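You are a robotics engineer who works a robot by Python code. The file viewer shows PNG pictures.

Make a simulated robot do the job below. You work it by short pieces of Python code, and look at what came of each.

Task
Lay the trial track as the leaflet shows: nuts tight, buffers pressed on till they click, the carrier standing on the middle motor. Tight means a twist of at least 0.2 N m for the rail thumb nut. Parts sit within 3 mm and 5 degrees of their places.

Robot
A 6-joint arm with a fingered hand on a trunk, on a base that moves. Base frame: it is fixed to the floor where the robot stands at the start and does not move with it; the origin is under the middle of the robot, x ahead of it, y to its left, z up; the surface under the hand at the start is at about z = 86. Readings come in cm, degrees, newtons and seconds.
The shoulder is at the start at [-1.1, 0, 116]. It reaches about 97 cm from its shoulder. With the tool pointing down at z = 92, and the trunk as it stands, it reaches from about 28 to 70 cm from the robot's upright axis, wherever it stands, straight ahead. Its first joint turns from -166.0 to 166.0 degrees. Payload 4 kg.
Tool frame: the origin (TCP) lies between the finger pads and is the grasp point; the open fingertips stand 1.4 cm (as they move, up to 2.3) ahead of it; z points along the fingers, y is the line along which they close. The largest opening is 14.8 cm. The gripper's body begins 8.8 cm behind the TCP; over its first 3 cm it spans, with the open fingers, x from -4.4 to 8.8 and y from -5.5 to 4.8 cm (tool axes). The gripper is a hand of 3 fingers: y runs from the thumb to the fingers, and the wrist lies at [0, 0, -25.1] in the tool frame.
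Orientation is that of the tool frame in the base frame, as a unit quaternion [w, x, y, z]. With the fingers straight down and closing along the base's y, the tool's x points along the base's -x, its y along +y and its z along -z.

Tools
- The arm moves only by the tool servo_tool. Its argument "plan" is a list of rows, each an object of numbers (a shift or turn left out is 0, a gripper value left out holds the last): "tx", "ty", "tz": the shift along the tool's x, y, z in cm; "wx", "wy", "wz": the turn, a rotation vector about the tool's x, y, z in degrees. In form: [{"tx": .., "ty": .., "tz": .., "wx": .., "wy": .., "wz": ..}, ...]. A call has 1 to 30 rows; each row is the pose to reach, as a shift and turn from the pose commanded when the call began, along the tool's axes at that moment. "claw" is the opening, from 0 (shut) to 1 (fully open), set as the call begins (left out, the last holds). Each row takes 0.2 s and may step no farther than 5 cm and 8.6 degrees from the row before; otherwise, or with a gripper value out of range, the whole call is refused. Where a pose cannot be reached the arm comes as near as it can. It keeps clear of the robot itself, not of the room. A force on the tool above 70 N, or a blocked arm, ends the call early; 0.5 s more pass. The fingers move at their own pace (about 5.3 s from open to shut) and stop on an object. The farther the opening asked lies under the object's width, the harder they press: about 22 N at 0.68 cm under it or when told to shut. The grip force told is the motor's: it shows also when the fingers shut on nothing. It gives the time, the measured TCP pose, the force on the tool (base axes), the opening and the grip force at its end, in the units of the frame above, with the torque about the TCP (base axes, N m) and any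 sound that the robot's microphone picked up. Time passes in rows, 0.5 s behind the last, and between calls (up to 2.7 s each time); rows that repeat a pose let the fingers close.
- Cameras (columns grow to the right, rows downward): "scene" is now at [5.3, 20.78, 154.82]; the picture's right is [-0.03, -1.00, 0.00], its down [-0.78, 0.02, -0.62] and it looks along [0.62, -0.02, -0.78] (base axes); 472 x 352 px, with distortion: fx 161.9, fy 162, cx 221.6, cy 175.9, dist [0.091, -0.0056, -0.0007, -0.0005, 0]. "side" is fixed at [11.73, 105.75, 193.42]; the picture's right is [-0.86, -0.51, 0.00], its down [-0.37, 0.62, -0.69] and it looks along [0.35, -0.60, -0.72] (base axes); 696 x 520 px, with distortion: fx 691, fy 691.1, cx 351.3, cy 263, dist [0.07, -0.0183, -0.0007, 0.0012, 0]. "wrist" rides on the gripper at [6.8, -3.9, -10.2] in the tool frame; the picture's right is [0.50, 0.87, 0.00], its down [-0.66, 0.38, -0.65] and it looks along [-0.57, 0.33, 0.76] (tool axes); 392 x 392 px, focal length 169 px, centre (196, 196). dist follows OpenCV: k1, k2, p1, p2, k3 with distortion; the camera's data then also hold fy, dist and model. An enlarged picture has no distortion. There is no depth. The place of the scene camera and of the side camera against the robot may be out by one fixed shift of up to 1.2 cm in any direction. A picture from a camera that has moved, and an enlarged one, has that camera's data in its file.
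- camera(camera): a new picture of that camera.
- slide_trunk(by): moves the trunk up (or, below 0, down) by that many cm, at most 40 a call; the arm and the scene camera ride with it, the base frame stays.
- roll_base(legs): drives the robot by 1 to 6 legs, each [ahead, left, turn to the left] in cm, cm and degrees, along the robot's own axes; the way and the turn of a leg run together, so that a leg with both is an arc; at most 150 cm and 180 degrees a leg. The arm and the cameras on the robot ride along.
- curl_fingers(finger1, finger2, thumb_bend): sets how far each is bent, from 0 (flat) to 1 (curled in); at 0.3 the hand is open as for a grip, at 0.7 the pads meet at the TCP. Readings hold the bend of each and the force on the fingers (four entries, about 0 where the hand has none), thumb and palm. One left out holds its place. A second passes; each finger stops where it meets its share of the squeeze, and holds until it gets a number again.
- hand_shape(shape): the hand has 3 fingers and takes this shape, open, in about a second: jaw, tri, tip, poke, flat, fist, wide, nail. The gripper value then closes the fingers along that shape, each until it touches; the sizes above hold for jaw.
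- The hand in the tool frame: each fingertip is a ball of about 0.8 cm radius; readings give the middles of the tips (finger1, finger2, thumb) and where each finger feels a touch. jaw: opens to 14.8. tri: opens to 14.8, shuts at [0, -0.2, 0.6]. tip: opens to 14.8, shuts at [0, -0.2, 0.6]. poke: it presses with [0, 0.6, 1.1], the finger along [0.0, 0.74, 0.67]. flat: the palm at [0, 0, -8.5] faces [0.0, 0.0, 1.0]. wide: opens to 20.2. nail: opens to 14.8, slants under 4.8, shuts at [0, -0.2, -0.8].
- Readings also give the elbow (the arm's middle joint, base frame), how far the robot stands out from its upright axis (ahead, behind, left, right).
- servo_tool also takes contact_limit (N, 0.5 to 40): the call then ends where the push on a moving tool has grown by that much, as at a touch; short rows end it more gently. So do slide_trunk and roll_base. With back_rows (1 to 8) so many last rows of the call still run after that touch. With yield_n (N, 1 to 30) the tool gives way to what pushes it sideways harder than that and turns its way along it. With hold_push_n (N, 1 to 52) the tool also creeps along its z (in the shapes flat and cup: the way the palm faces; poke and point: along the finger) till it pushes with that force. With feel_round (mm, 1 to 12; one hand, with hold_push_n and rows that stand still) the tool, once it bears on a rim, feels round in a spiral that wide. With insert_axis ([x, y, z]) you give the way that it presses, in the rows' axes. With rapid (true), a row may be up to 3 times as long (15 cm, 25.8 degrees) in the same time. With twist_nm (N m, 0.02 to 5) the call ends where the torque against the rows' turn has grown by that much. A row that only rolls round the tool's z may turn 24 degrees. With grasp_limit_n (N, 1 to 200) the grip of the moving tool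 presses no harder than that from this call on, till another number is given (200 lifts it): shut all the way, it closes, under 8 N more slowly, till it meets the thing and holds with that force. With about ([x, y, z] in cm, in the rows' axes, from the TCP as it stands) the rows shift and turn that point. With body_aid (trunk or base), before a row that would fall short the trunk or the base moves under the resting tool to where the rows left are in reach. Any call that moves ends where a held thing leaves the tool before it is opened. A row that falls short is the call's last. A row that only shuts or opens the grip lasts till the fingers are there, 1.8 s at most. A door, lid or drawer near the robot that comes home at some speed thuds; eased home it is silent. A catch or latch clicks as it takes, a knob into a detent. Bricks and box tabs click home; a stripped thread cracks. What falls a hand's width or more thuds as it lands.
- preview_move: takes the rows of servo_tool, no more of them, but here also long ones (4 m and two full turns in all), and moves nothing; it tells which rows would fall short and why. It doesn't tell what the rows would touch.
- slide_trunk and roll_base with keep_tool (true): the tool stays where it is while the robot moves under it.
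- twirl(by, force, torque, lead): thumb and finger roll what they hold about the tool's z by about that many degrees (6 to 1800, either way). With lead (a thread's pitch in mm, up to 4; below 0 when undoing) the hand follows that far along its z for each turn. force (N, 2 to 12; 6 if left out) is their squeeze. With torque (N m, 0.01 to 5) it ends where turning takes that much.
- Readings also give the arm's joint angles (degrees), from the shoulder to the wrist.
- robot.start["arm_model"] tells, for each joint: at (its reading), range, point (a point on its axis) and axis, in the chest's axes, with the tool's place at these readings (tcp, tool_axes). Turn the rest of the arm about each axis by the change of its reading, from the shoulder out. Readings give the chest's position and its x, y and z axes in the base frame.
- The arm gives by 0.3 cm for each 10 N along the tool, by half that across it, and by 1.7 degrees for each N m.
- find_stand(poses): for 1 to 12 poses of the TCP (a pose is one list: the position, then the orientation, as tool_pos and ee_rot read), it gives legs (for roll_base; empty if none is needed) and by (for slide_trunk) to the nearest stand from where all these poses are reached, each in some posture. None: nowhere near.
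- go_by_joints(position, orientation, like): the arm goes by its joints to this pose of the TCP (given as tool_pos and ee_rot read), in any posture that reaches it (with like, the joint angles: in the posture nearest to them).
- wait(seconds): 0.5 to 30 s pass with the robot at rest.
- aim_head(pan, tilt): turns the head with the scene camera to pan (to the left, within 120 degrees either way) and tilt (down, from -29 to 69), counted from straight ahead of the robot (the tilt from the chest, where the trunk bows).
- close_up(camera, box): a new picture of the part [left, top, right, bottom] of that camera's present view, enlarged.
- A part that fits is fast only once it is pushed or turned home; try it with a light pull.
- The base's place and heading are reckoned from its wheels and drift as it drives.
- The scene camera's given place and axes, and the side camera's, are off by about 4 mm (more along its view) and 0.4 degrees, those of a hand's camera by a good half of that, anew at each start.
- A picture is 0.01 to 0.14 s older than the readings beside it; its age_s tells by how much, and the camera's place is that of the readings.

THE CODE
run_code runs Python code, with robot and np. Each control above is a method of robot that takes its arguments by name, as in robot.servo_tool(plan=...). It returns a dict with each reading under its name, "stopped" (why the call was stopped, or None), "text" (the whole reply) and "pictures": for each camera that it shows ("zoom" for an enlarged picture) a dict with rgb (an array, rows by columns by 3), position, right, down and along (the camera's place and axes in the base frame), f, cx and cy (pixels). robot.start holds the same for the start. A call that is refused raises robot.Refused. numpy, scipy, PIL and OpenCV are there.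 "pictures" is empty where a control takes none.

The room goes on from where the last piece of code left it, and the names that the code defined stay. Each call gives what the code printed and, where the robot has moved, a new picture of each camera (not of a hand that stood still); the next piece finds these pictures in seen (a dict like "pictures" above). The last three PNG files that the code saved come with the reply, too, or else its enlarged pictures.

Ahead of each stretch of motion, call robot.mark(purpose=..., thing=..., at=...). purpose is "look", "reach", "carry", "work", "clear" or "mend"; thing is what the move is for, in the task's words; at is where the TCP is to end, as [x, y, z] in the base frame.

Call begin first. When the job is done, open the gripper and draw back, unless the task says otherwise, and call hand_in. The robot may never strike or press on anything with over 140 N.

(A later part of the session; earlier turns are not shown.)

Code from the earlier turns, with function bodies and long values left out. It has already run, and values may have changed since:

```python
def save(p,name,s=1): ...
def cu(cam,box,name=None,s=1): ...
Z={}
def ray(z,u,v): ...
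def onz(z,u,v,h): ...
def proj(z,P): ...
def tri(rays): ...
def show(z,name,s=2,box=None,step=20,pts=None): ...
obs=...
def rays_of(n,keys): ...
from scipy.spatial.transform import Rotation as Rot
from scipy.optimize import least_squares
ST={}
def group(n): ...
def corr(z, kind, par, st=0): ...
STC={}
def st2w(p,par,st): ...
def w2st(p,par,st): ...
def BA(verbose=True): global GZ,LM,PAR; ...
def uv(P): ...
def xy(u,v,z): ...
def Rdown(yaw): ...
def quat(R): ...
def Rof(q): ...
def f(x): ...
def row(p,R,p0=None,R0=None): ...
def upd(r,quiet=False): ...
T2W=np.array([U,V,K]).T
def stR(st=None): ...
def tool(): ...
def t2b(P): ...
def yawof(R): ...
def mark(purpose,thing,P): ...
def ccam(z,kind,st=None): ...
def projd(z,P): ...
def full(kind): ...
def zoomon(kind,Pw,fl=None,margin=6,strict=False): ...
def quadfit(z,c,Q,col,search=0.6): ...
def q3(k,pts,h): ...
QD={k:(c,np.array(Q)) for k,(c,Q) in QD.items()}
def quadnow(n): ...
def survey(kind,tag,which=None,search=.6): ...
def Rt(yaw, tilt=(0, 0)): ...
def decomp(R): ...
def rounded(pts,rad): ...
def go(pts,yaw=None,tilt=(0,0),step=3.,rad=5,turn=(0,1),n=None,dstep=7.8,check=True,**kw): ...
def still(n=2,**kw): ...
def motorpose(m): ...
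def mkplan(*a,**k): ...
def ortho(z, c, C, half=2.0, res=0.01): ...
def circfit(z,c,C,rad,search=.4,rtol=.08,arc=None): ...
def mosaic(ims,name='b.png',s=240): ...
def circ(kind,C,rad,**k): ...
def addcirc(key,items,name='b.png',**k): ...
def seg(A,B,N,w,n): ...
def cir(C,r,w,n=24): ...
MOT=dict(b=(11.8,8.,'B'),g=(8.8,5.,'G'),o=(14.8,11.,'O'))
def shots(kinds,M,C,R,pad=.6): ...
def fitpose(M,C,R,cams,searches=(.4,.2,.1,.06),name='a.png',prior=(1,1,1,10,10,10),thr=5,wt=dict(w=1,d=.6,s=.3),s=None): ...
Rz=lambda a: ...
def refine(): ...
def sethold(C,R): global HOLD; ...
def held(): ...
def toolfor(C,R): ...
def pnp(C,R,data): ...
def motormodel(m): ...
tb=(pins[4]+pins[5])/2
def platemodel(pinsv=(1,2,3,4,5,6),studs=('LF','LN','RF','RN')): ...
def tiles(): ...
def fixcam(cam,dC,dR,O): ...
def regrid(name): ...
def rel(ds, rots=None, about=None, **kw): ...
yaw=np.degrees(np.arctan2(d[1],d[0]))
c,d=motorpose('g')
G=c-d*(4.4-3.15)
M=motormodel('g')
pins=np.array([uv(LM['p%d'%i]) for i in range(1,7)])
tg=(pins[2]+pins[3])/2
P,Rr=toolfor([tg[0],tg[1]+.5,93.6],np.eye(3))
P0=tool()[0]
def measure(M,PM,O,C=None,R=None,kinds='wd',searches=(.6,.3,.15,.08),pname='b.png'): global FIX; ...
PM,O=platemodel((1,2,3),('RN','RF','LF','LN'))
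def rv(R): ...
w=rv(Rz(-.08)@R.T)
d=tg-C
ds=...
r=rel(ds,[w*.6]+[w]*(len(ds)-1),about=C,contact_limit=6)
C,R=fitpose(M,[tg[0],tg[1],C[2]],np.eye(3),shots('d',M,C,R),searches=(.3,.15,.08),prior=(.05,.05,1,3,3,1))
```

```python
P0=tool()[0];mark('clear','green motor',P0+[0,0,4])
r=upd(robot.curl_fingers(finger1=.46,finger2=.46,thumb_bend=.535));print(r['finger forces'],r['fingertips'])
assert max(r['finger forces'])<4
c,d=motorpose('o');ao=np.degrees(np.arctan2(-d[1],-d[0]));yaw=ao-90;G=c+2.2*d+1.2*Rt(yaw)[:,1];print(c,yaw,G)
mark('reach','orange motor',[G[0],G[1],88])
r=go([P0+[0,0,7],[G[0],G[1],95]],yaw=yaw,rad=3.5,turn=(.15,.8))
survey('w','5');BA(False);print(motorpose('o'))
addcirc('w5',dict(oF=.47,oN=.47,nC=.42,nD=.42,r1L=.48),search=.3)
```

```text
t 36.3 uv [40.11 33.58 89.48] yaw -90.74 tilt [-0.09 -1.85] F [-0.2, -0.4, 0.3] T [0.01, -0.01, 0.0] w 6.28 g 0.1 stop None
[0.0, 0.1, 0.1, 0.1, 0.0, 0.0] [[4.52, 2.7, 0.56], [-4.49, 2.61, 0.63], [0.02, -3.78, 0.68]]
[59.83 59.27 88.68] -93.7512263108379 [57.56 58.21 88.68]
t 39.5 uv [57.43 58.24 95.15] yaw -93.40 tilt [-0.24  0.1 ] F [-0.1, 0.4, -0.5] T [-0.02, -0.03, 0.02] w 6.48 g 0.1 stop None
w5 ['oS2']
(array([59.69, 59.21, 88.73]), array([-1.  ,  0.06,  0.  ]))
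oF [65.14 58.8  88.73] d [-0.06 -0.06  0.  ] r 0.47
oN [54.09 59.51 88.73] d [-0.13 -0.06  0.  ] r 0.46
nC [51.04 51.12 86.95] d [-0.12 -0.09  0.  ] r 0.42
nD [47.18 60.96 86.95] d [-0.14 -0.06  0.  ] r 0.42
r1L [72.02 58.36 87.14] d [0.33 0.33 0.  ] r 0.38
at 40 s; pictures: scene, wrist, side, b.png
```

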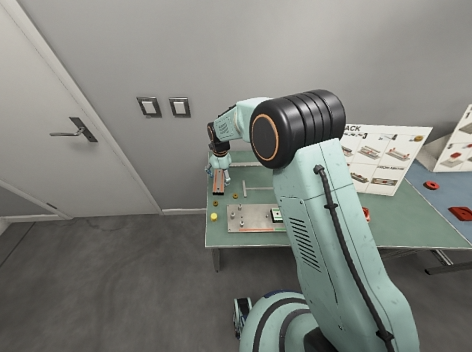

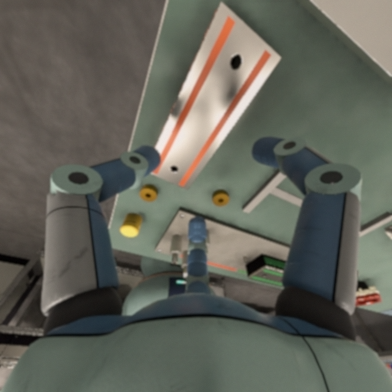

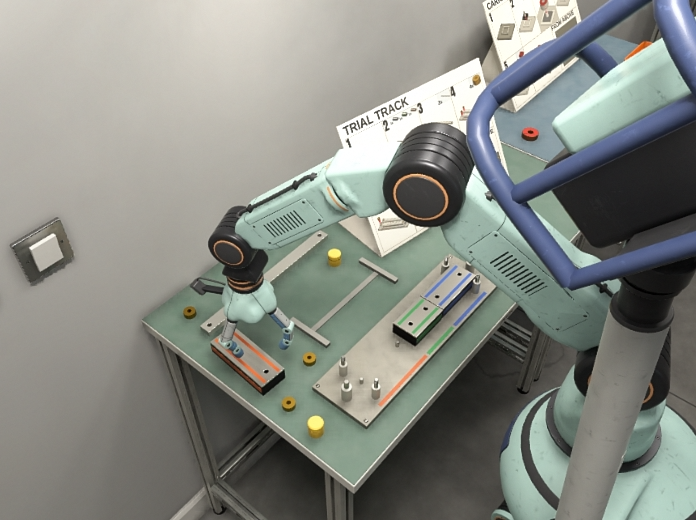

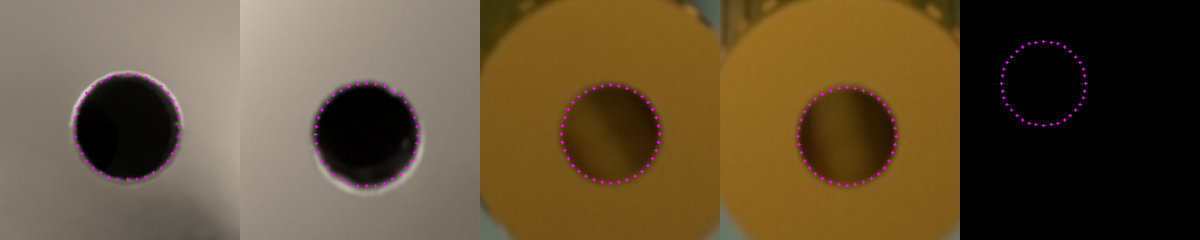

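```python
obs['w5'][1].pop('r1L')
import inspect,types
def BA(verbose=True):
    global PAR,LM,GZ
    names=sorted({n for k in obs for n in obs[k][1]}); gs=sorted({group(n) for n in names})
    blocks=[('d',[.3,.3,.5,.3,.3,.3]),('s',[.3,.3,.5,.3,.3,.3]),('w',[.15,.15,.25,.17,.17,.17]),('shift',[.6,.6,.6])]+[('st%d'%i,[1,1,1]) for i in sorted(STC)]
    jit=[k for k in obs if k[0]=='w' or (k[0]=='s' and ST.get(k,0)>0)]
    blocks+=[('j'+k,[.1,.1,.1,.12,.12,.12]) for k in jit]
    sig=np.concatenate([b[1] for b in blocks]); nc=len(sig)
    P0={}
    for n in names:
        rr=rays_of(n,'dsw'); P0[n]=LM[n] if n in LM else (tri(rr)[0] if len(rr)>1 else rr[0][0]+rr[0][1]*(88-rr[0][0][2])/rr[0][1][2])
    x0=np.concatenate([np.zeros(nc),np.array([P0[n][:2] for n in names]).ravel(),[np.mean([P0[n][2] for n in names if group(n)==g]) for g in gs]])
    gi=np.array([gs.index(group(n)) for n in names])
    idx={k:[names.index(n) for n in obs[k][1]] for k in obs}; px={k:np.array(list(obs[k][1].values()),float)/obs[k][0]-.5 for k in obs}
    def unpack(x):
        par={};i=0
        for b,s in blocks: par[b]=x[i:i+len(s)];i+=len(s)
        xy=x[nc:nc+2*len(names)].reshape(-1,2);gz=x[nc+2*len(names):]
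        return par,np.c_[xy,gz[gi]],gz
    def res(x,det=False):
        par,P,gz=unpack(x);out=[x[:nc]/sig];D={}
        for k in obs:
            pp=par
            if k in jit: pp=dict(par);pp[k[0]]=par[k[0]]+par['j'+k]
            z=corr(Z[k],k[0],pp,ST.get(k,0)); Q=P[idx[k]]
            dist=(Q-z['position'])@z['along']
            e=(proj(z,Q)-px[k])*dist[:,None]/z['f']; D[k]=e
            s=np.maximum(0.5*dist/z['f'],0.015)
            out.append((e/s[:,None]).ravel())
        return D if det else np.concatenate(out)
    r=least_squares(res,x0,loss='soft_l1',f_scale=2)
    PAR,P,gz=unpack(r.x);LM=dict(zip(names,P));GZ=dict(zip(gs,gz))
    C=np.linalg.inv(r.jac.T@r.jac);sd=np.sqrt(np.diag(C))
    if verbose:
        print({k:np.round(v,2).tolist() for k,v in PAR.items() if k[0]!='j'}); print({k:round(float(v),2) for k,v in GZ.items()},'sd z',sd[-1].round(2))
        D=res(r.x,True);print({k:round(float(np.abs(D[k]).max()),2) for k in D})
BA()
a,_,_=circ('w',uv(LM['oF']),.47);b,_,_=circ('w',uv(LM['oN']),.47);c=(a+b)/2;d=(b-a)/np.linalg.norm(b-a)
ao=np.degrees(np.arctan2(-d[1],-d[0]));yaw=ao-90;G=c+2.1*d+1.2*Rt(yaw)[:,1];print(c,yaw,G)
r=go([[G[0],G[1],c[2]-.6]],yaw=yaw,step=1.0,claw=.66)
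r=still(1,claw=0);print(r['finger forces'],r['fingertips'],r.get('touch'))
M=motormodel('o');refine();R=Rz(ao-90);C,R=fitpose(M,c,R,shots('w',M,c,R));sethold(C,R)
```

```text
{'d': [0.16, -0.02, -0.34, 0.37, -0.16, 0.0], 's': [-0.01, -0.17, 0.26, -0.1, -0.05, 0.22], 'w': [-0.12, -0.03, 0.04, -0.01, -0.06, 0.05], 'shift': [0.03, 0.16, 0.57], 'st1': [-0.19, -0.04, 0.41]}
{'buf': 88.74, 'car': 90.1, 'lfBL': 86.1, 'motor': 88.76, 'nut': 86.98, 'pin': 88.19, 'plate': 86.95, 'post': 91.99, 'rail': 87.18, 'screw': 87.13, 'stud': 92.21, 'table': 85.83} sd z 0.2
{'dA': 0.03, 'dB': 0.02, 'sA': 0.08, 'sB': 0.05, 'wA': 0.04, 'dC': 0.02, 'dD': 0.03, 'sC': 0.11, 'sD': 0.09, 'dE': 0.01, 'd3': 0.01, 's1': 0.02, 'dF': 0.01, 'sF': 0.03, 'wF': 0.01, 'd1': 0.01, 'w1': 0.02, 'w2': 0.01, 'w3': 0.0, 'w4': 0.0, 'w5': 0.01}
[59.59 59.07 88.76] -93.64263408367749 [57.42 58.   88.76]
t 41.7 uv [57.6  57.91 88.31] yaw -93.86 tilt [0.23 0.01] F [0.7, 0.5, 0.9] T [0.0, -0.02, -0.01] w 9.64 g 0.0 stop None
t 43.6 uv [57.58 57.91 88.07] yaw -93.86 tilt [0.34 0.13] F [-0.9, -1.9, -0.2] T [0.02, -0.03, 0.0] w 6.25 g 21.8 stop None
[13.7, 13.7, 0.0, 0.0, 26.2, 0.1] [[2.13, 2.07, 0.25], [-2.22, 2.12, 0.2], [-0.02, -4.47, 0.6]] [[2.05, 1.58, 0.31], [-2.22, 1.59, 0.22], [-0.01, -4.03, 0.58]]
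w C [59.65 59.03 88.85] rot [ -0.67  -0.34 -93.78] inl 89 / 148
in hand [ 1.99 -1.26 -0.76]
at 44 s; pictures: scene, wrist, side, a.png
```

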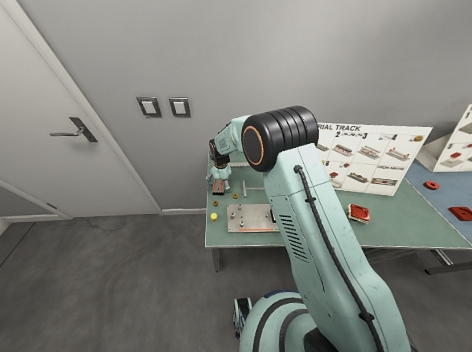

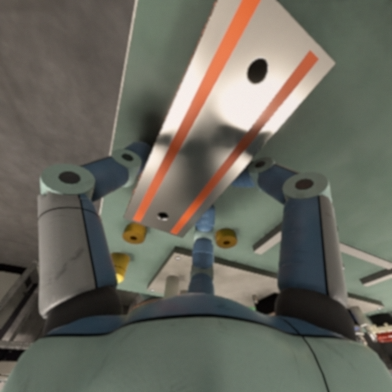

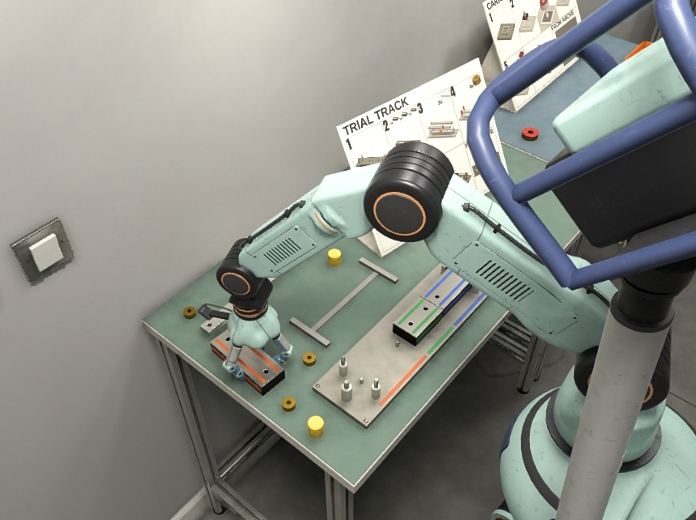

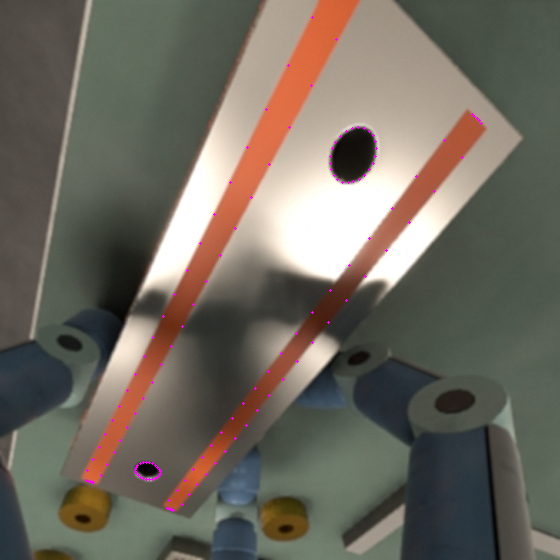

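```python
for n in('oS1','oS2'): QD.pop(n)
pins=np.array([uv(LM['p%d'%i]) for i in range(1,7)]);to=(pins[0]+pins[1])/2
P,Rr=toolfor([to[0],to[1],89.9],np.eye(3));mark('carry','orange motor',P)
r=rel([[0,0,z] for z in(.3,.8,1.4,2.0)]);print(r['finger forces'],r['fingertips'],r.get('touch'))
refine();C,R=held();C,R=fitpose(M,C,R,shots('w',M,C,R),searches=(.6,.3,.15,.08));sethold(C,R)
```

```text
t 44.9 uv [57.54 57.93 90.06] yaw -93.97 tilt [ 0.12 -0.11] F [-0.3, 1.4, -7.4] T [-0.08, 0.16, -0.01] w 6.44 g 22.2 stop None
[15.1, 15.7, 0.0, 0.0, 30.9, 0.1] [[2.28, 1.69, 0.41], [-2.2, 1.61, 0.29], [0.07, -4.86, 0.6]] [[2.3, 1.18, 0.43], [-2.24, 1.18, 0.32], [0.03, -4.43, 0.53]]
w C [59.48 59.66 91.48] rot [  6.84  -8.4  -92.31] inl 42 / 148
in hand [ 1.82 -1.86 -1.42]
at 45 s; pictures: scene, wrist, side, a.png
```

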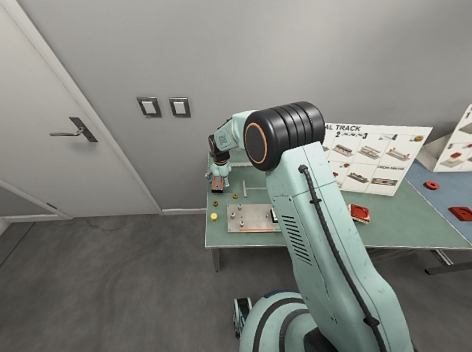

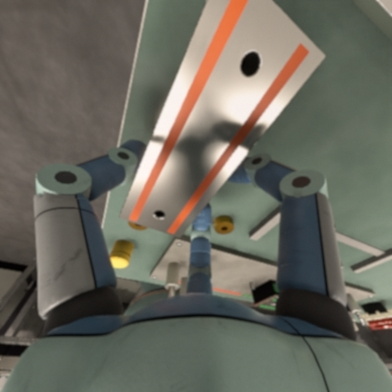

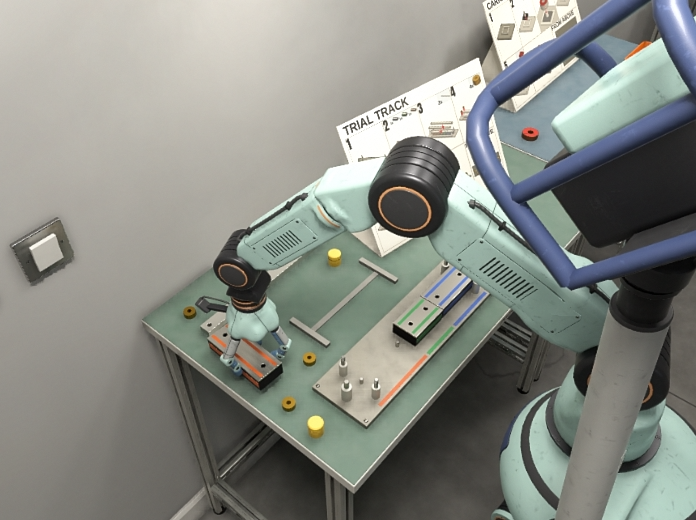

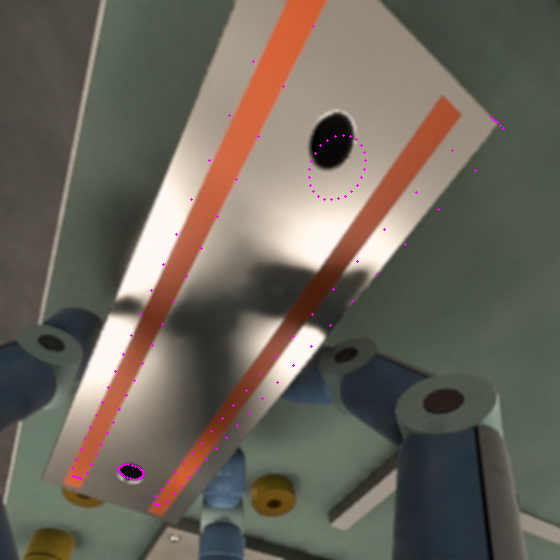

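```python
P0,R0=tool();C=P0+R0@[2,-1.65,-.6];R=Rz(-93.8)
cams=shots('wd',M,C,R)
C,R=fitpose(M,C,R,cams[1:],searches=(.4,.3,.15,.08),prior=(.2,.2,.2,4,4,2))
C,R=fitpose(M,C,R,cams[:1],searches=(.4,.3,.15,.08));sethold(C,R);print(rv(Rz(93.8)@R))
fitpose(M,C,R,cams,searches=(.3,.15,.08))
```

```text
d C [59.72 59.53 90.67] rot [ -2.41   2.16 -93.72] inl 117 / 148
w C [59.8  59.57 90.6 ] rot [ -2.8    1.67 -93.45] inl 85 / 148
in hand [ 2.15 -1.78 -0.54]
[-2.8  -0.81  0.32]
wd C [59.79 59.55 90.6 ] rot [ -2.56   1.84 -93.53] inl 129 / 296
at 45 s; pictures: a.png
```

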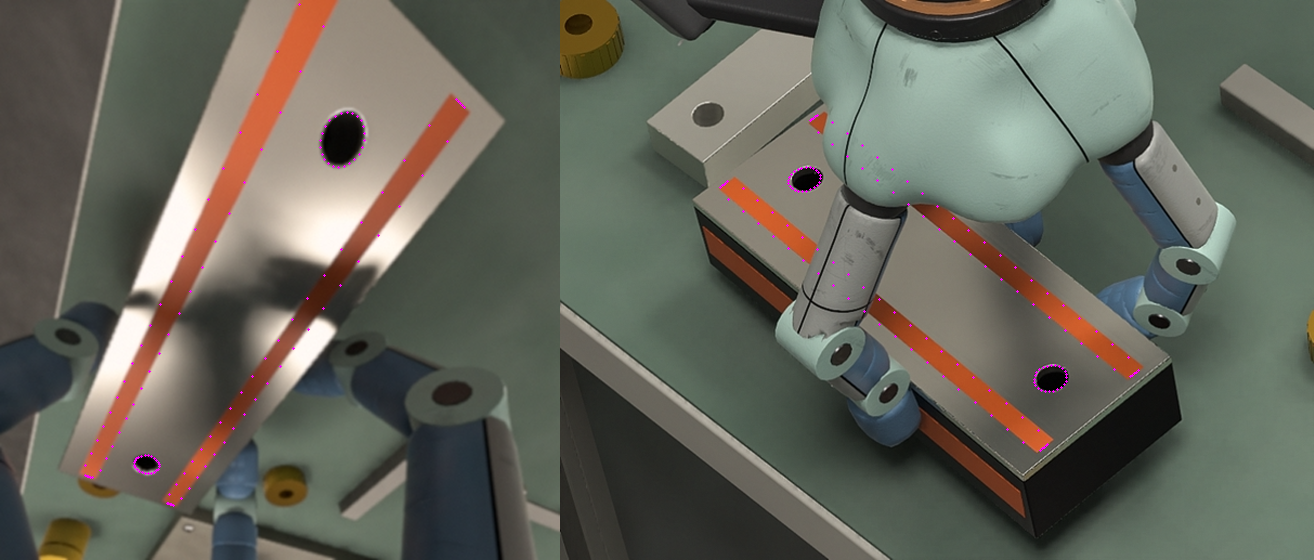

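```python
P,Rr=toolfor([to[0],to[1]+.2,95.9],np.eye(3));y,t=decomp(Rr);print(P,y,t)
P0=tool()[0]
r=go([[P0[0]-1,P0[1]-1,97],P+[2,0,1.2],P],yaw=y,tilt=t,rad=4,turn=(.1,.92),step=2.2,dstep=7);print(r['finger forces'],r['fingertips'])
PM,O=platemodel((1,),('RN','RF','LF','LN'))
C,R=measure(M,PM,O,searches=(.4,.3,.15,.08));print(to)
```

```text
[41.67 41.76 95.23] -0.3075462062866283 [-0.84  2.96]
t 49.1 uv [41.77 41.78 95.2 ] yaw -0.35 tilt [-0.72  2.87] F [-0.4, 0.1, -6.5] T [-0.14, -0.05, 0.02] w 6.47 g 21.6 stop None
[14.8, 15.7, 0.0, 0.0, 30.5, 0.0] [[2.28, 1.69, 0.41], [-2.2, 1.61, 0.29], [0.07, -4.86, 0.6]]
wwwwww C [39.83 33.06 88.08] rot [-0.53  0.29  0.05] inl 81 / 1776
plate seen at [-0.08 -0.14 -0.11]
w C [40.17 43.91 95.83] rot [ 0.19  0.02 -0.09] inl 77 / 148
wrist alone [40.22 43.98 96.04]
wd C [40.25 44.02 95.86] rot [ 0.11 -5.26 -0.42] inl 118 / 296
in hand [ 2.18 -1.6  -0.31]
[39.91 43.69 88.19]
at 49 s; pictures: scene, wrist, side, b.png, a.png
```

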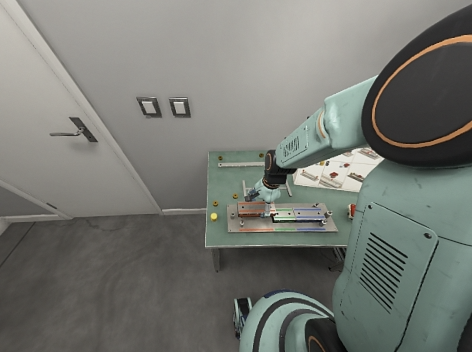

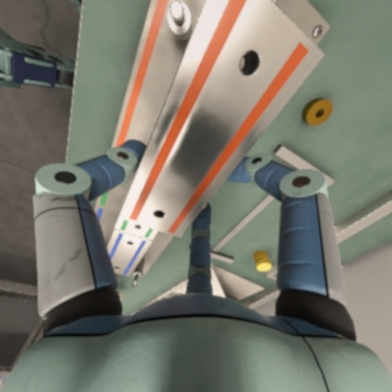

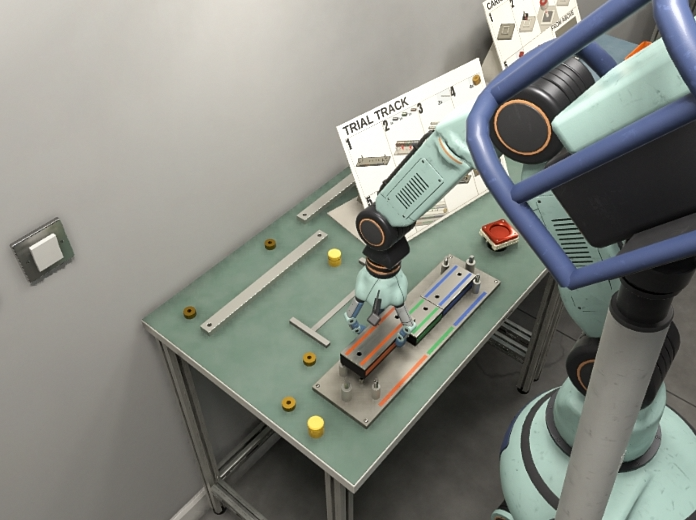

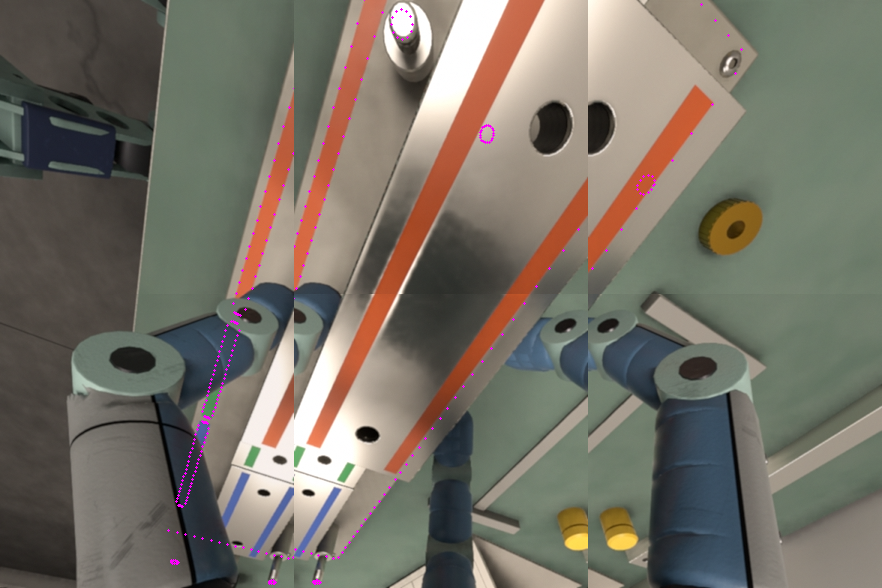

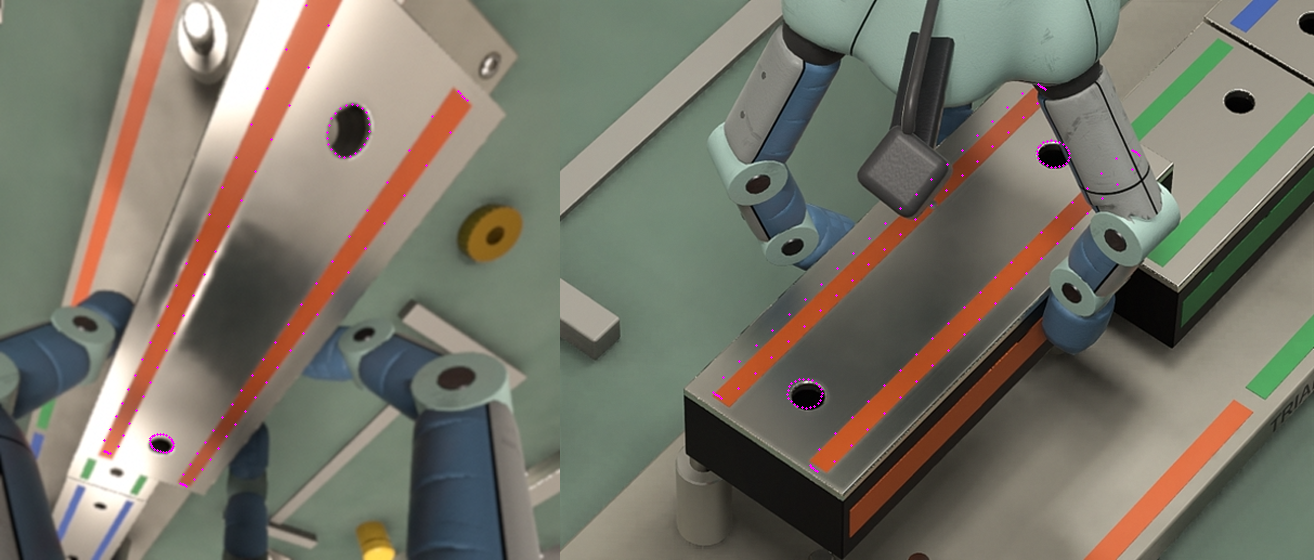

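```python
PL={}
for m,i in(('b',4),('g',2)):
    c0=(pins[i]+pins[i+1])/2;c0[2]=GZ['plate']+2.93;Mm=motormodel(m)
    Cm,Rm=fitpose(Mm,c0,np.eye(3),shots('d',Mm,c0,np.eye(3)),searches=(.2,.1),prior=(1,1,.01,.01,.01,1))
    PL['M'+m+'L']=(Cm+Rm@[0,MOT[m][1]/2,0],.465,[-.5]*3);PL['M'+m+'R']=(Cm-Rm@[0,MOT[m][1]/2,0],.465,[-.5]*3)
def item(n):
    if n in PL: return PL[n]
    return uv(LM[n]),dict(n=.42,s=.28,p=.28,r=.48,u=1.15)[n[0]] if not n.startswith('po') else .38,None
def register(ns,name='b.png',search=.35):
    pts=[];ims=[]
    for n in ns:
        Cc,rad,w=item(n);Cs,r_,Oi=circ('w',Cc,rad,search=search,rtol=.03);ims.append(Oi);pts.append((Cc,Cs))
    mosaic(ims,name,160)
    E=T2W.T@ccam(full('w'),'w')['position'];O=tool()[0]
    def f(x):
        Rp=Rot.from_rotvec(np.radians(x[3:])).as_matrix();o=[]
        for A,B in pts:
            d=(B-E)/np.linalg.norm(B-E);q=Rp@(A-O)+O+x[:3]-E;o.append((q-d*(q@d))/.02)
        return np.r_[np.concatenate(o),x/[.15,.15,.15,.2,.2,.2]]
    s=least_squares(f,np.zeros(6),loss='cauchy',f_scale=2);x=s.x
    print('reg',x,{n:round(float(np.linalg.norm(s.fun[3*i:3*i+3])*.02),2) for i,n in enumerate(ns)})
    return x[:3],Rot.from_rotvec(np.radians(x[3:])).as_matrix(),O
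def measure(M,ns,C=None,R=None,kinds='wd',searches=(.4,.3,.15,.08),**k):
    global FIX
    refine()
    if C is None: C,R=held()
    dC,Rp,O=FIX=register(ns)
    cams=shots(kinds,M,C,R)
    C1,R1=fitpose(M,C,R,cams[:1],searches=searches,**k)
    cams=[fixcam(c_,dC,Rp,O) for c_ in cams]
    C1=Rp.T@(C1-O-dC)+O;R1=Rp.T@R1;print('wrist alone',C1,rv(R1))
    C2,R2=fitpose(M,C1,R1,cams,searches=(.25,.15,.08),**k)
    sethold(Rp@(C2-O)+O+dC,Rp@R2)
    return C2,R2
C,R=measure(M,['nC','stLN','MgR','MbL','uB'],np.array([40.17,43.91,95.83]),np.eye(3));print(to)
```

```text
d C [39.96 21.09 89.88] rot [ 0.   -0.   -0.05] inl 122 / 148
d C [39.9  31.63 89.88] rot [ 0.    0.   -0.07] inl 86 / 148
reg [-0.05 -0.06  0.1  -0.05 -0.1  -0.04] {'nC': 0.01, 'stLN': 0.0, 'MgR': 0.01, 'MbL': 0.01, 'uB': 0.01}
w C [40.18 43.91 95.83] rot [ 0.17 -0.04 -0.09] inl 82 / 148
wrist alone [40.23 43.97 95.73] [ 0.22  0.06 -0.05]
wd C [40.22 43.97 95.73] rot [ 0.29  0.09 -0.03] inl 189 / 296
in hand [ 2.15 -1.62 -0.5 ]
[39.91 43.69 88.19]
at 49 s; pictures: b.png, a.png
```

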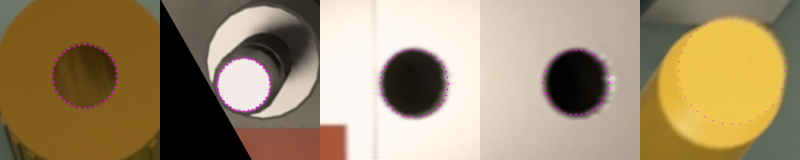

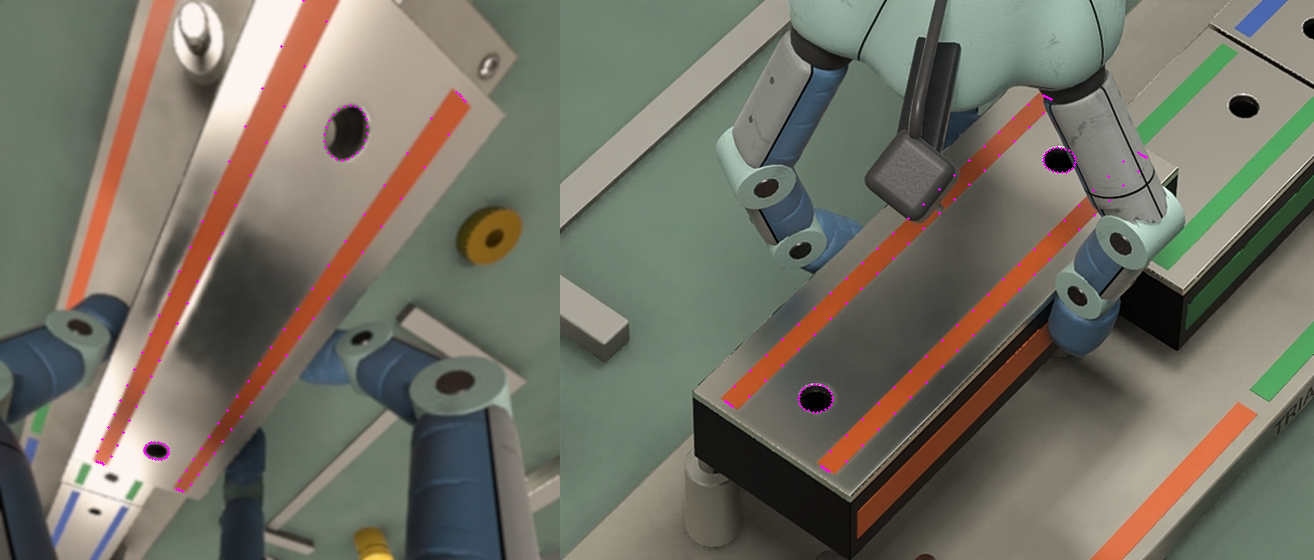

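```python
w=rv(Rz(-.08)@R.T);d=to-C
ds=[[d[0]*.6,d[1]*.4,-.3]]+[[d[0],d[1]+.1,-z] for z in(.8,1.3,1.8,2.3,2.8,3.3)]+[[d[0],d[1],-z] for z in(3.8,4.2,4.5,4.8,5.1,5.4,5.7,5.95,6.2)]
r=rel(ds,[w*.6]+[w]*(len(ds)-1),about=C,contact_limit=8)
C,R=held();print(C);C,R=fitpose(M,[to[0],to[1],C[2]],np.eye(3),shots('d',M,C,R),searches=(.3,.15,.08),prior=(.05,.05,1,3,3,1));print(r['finger forces'],r['fingertips'],r['bend'])
```

```text
t 53.1 uv [41.45 41.49 89.35] yaw -0.35 tilt [-0.65  2.95] F [0.1, 1.0, -4.7] T [-0.19, -0.11, -0.02] w 6.48 g 21.6 stop stopped in row 16: the force on the tool changed by as much as was asked; the commanded pose now lies on the row's line, as far along as the tool got
[39.85 43.62 89.98]
d C [39.88 43.67 89.88] rot [ 0.2  -0.17  0.06] inl 90 / 148
[14.5, 16.5, 0.0, 0.1, 30.7, 0.0] [[2.28, 1.69, 0.41], [-2.2, 1.61, 0.29], [0.07, -4.86, 0.6]] [0.6, 0.6, 0.48]
at 53 s; pictures: scene, wrist, side, a.png
```

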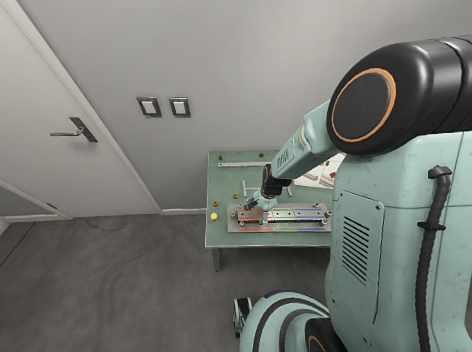

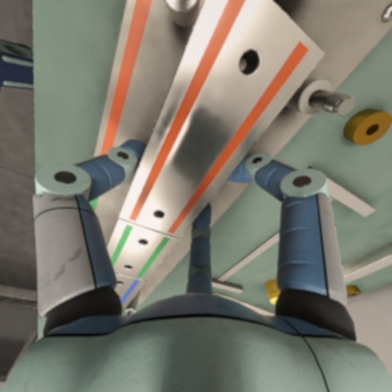

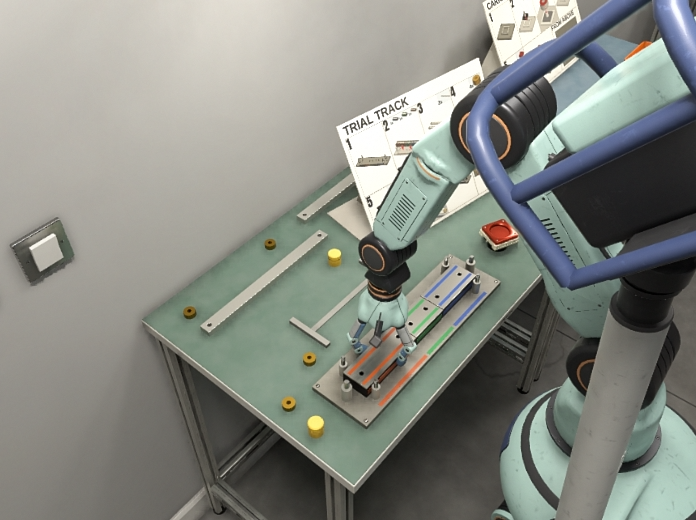

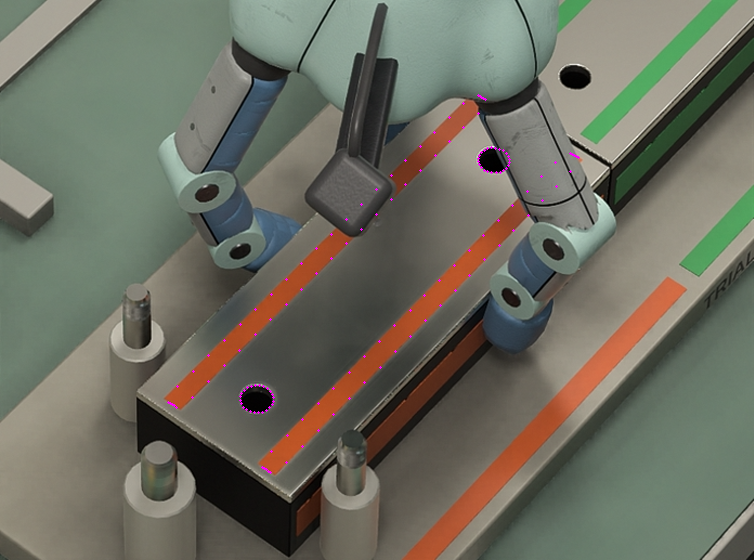

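```python
P0=tool()[0];mark('clear','orange motor',P0+[0,0,4])
r=upd(robot.curl_fingers(finger1=.48,finger2=.48,thumb_bend=.43));print(r['finger forces'],r['fingertips'])
assert max(r['finger forces'])<4
a,b=uv(LM['r1L']),uv(LM['r1R']);c=(a+b)/2;ar=np.degrees(np.arctan2(-(a-b)[0],(a-b)[1]));G=c+.75*Rt(ar)[:,1];print(c,ar,np.linalg.norm(a-b))
mark('reach','first rail',[G[0],G[1],87.3])
r=go([P0+[0,0,6.5],[G[0],G[1],93.5]],yaw=ar,rad=3.5,turn=(.15,.8))
def railmodel(hw=1.23,hl=17.85):
    M=[]
    for s in(-1,1):
        M+=seg([s*hw,-hl+.3,0],[s*hw,hl-.3,0],[s,0,0],None,50)+seg([-1,s*hl,0],[1,s*hl,0],[0,s,0],None,8)+cir([0,s*16.5,0],.48,None,24)
    return M
RM=railmodel();refine()
cams=shots('wd',RM,c,Rz(ar));fitpose(RM,c,Rz(ar),cams[1:],prior=(1,1,.01,.01,.01,1),name='b.png');C,R=fitpose(RM,c,Rz(ar),cams[:1],prior=(1,1,.01,.01,.01,1))
Mm=motormodel('o');c0=np.array([to[0],to[1],89.88]);Cm,Rm=fitpose(Mm,c0,np.eye(3),shots('ds',Mm,c0,np.eye(3)),searches=(.2,.1),name='c.png')
```

```text
t 54.3 uv [41.28 41.54 89.33] yaw -0.51 tilt [-0.8   2.94] F [0.1, -0.3, -0.5] T [-0.05, -0.03, 0.0] w 7.88 g 0.0 stop None
[0.0, 0.0, 0.0, 0.0, 0.0, 0.0] [[4.32, 2.49, 0.65], [-4.28, 2.41, 0.58], [-0.04, -5.94, 0.59]]
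[71.81 41.33 87.18] 0.6374322921827729 33.181364304014785
t 57.7 uv [72.62 41.46 93.47] yaw 0.94 tilt [-0.02  0.16] F [-0.6, 0.3, 0.1] T [-0.02, -0.03, 0.01] w 7.82 g 0.1 stop None
d C [71.71 41.43 87.18] rot [-0.   -0.    0.46] inl 63 / 164
w C [71.84 40.92 87.18] rot [-0.   -0.    0.54] inl 52 / 164
ds C [39.88 43.69 89.93] rot [ 0.03 -0.2   0.01] inl 205 / 296
at 58 s; pictures: scene, wrist, side, b.png, a.png, c.png
```

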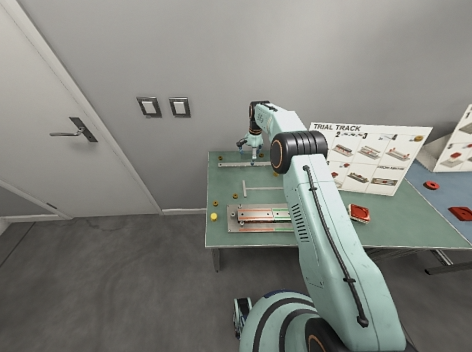

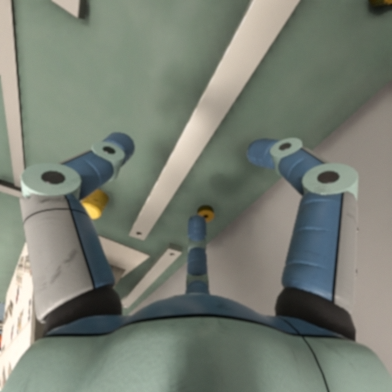

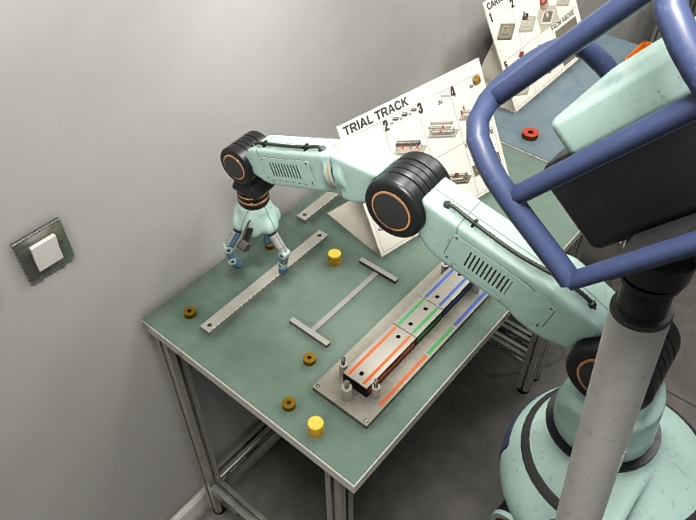

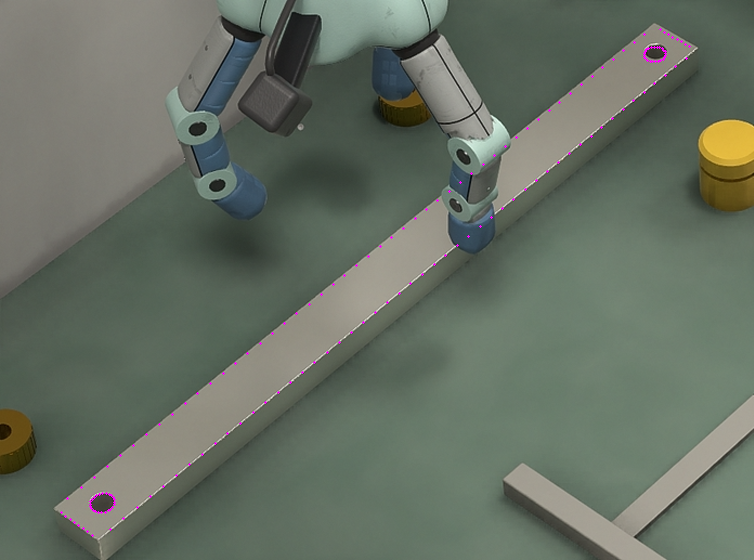

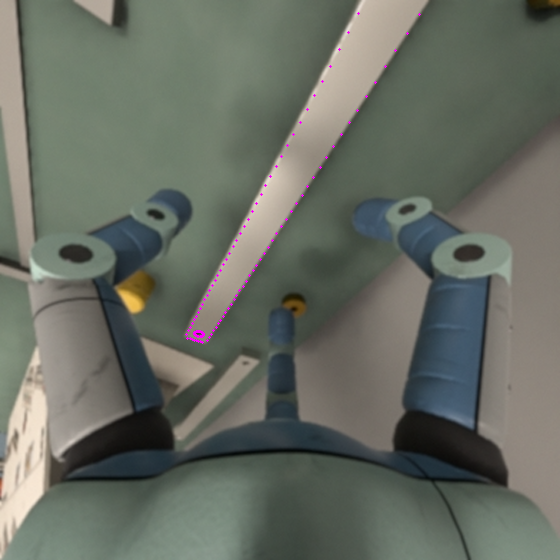

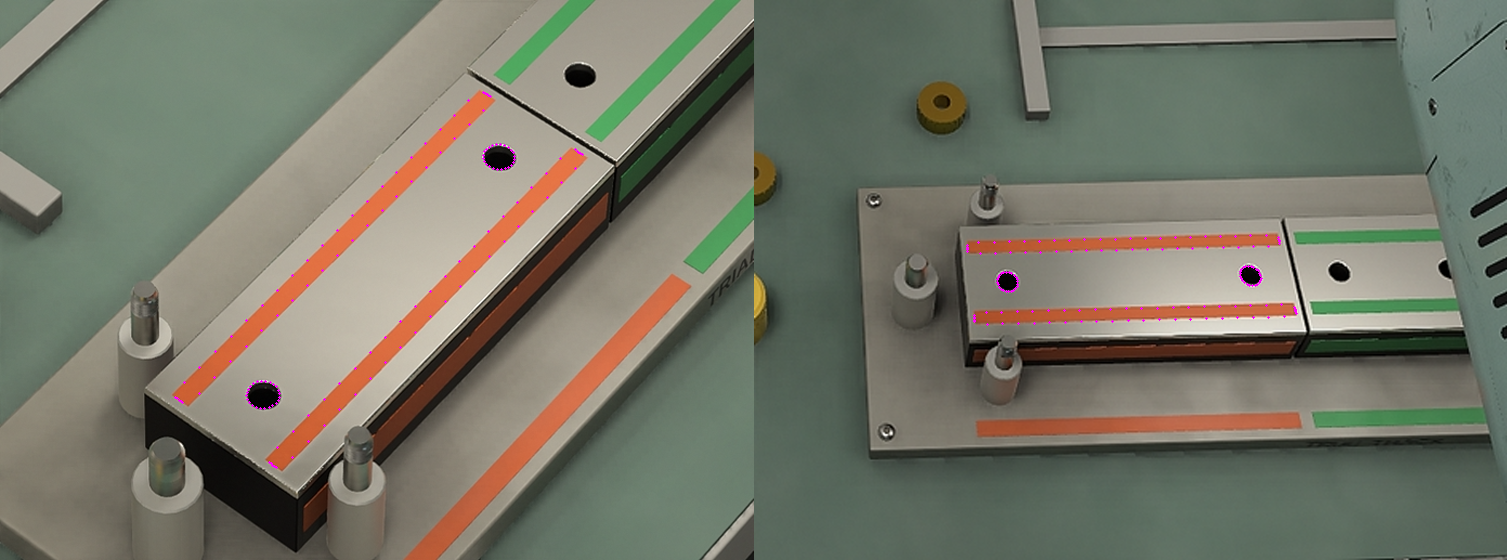

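```python
PL['MoL']=(Cm+Rm@[0,5.5,0],.465,None);PL['MoR']=(Cm-Rm@[0,5.5,0],.465,None)
addcirc('w6',dict(r1R=.48,r2L=.48,nB=.42),search=.6)
Z['wR2']=cu('wrist',[50,215,200,365]);show(Z['wR2'],'a.png',2,step=0)
G=np.array([71.8+.75,41.35,0])
r=go([[G[0],G[1],88.6]],yaw=.55,step=1.2,claw=.37)
r=rel([[0,0,-z] for z in np.arange(.3,2.2,.2)],contact_limit=3);print(r['finger forces'],r['fingertips'],r.get('touch'))
```

```text
r1R [72.   24.44 87.18] d [ 0.  -0.3  0. ] r 0.47
r2L [79.3  21.42 87.18] d [ 0.11 -0.35  0.  ] r 0.46
nB [79.12 33.09 86.98] d [ 0.09 -0.31  0.  ] r 0.42
t 59.1 uv [72.45 41.39 88.82] yaw 0.45 tilt [ 0.09 -0.07] F [-0.2, 0.0, -0.4] T [0.0, 0.0, 0.0] w 5.56 g 0.1 stop None
t 61.1 uv [72.53 41.26 87.57] yaw 0.37 tilt [ 0.12 -0.4 ] F [0.3, -0.5, 1.3] T [-0.02, -0.02, 0.01] w 5.59 g 0.0 stop stopped in row 8: the force on the tool changed by as much as was asked; the commanded pose now lies on the row's line, as far along as the tool got
[0.5, 0.1, 0.1, 0.0, 0.0, 0.1] [[3.09, 1.79, 0.59], [-2.99, 1.73, 0.6], [0.0, -3.61, 0.57]] [[3.2, 1.45, 1.53], None, None]
at 61 s; pictures: scene, wrist, side, b.png, a.png
```

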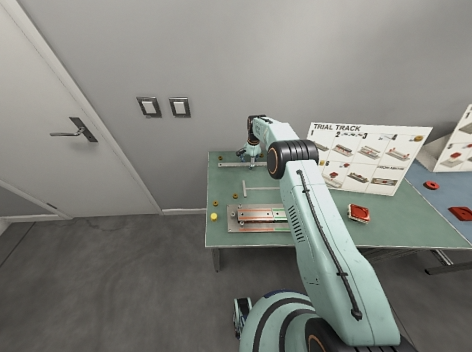

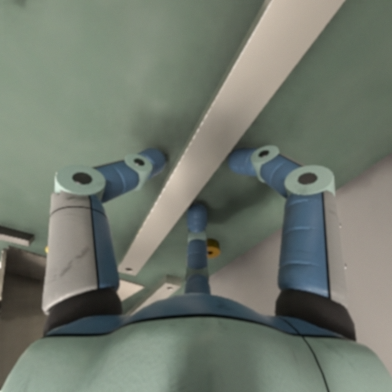

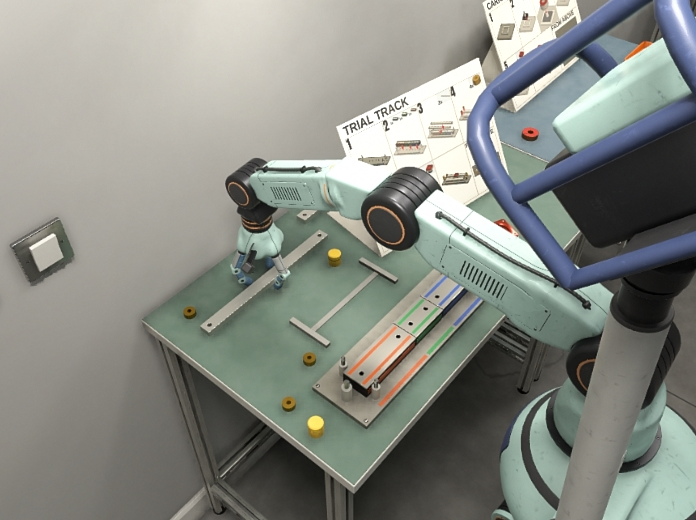

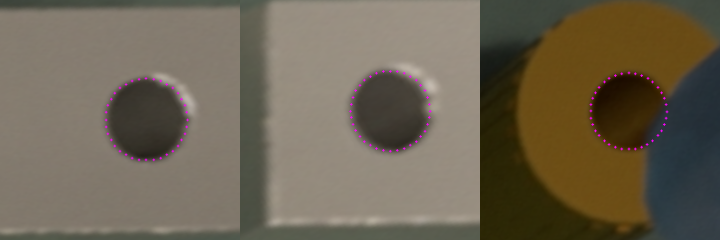

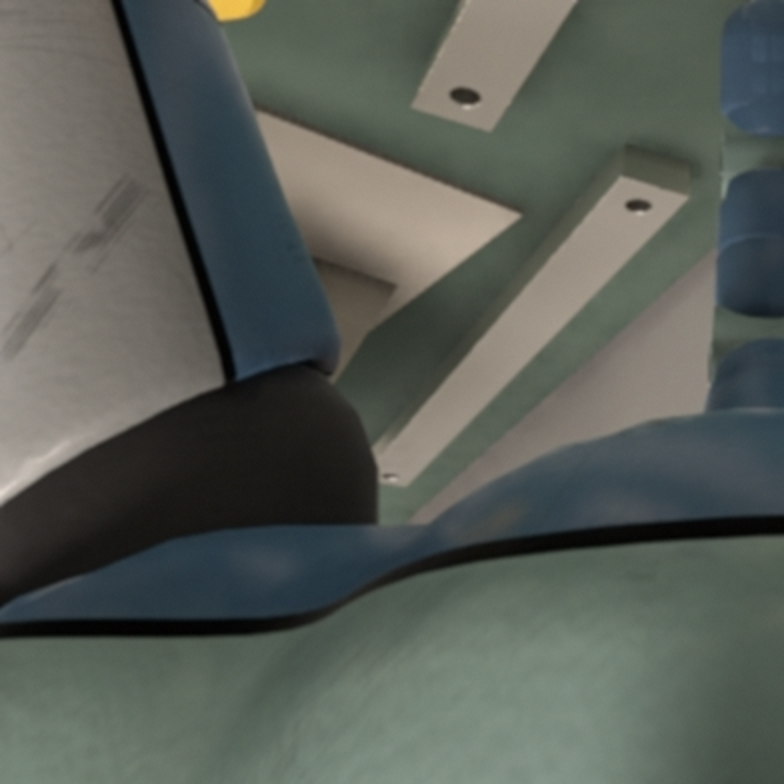

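```python
r=still(1,claw=0);print(r['finger forces'],r['fingertips'],r.get('touch'))
refine();z=cu('wrist',[110,110,290,290]);show(z,'a.png',2,step=0)
show(zoomon('d',[xy(66,35,86),xy(78,47,92),xy(78,35,92),xy(66,47,86)]),'b.png',1.2,step=0)
```

```text
t 63.6 uv [72.43 41.3  87.38] yaw 0.36 tilt [ 0.04 -0.48] F [-0.4, -0.4, -0.1] T [0.0, 0.07, -0.02] w 3.08 g 22.1 stop None
[14.2, 16.7, 0.1, 0.1, 21.3, 0.1] [[0.87, 0.85, 0.12], [-0.39, 0.74, 0.22], [0.03, -2.76, 0.52]] [[0.65, 0.55, 0.29], [-0.26, 0.58, 0.34], [0.03, -2.22, 0.47]]
at 64 s; pictures: scene, wrist, side, a.png, b.png
```

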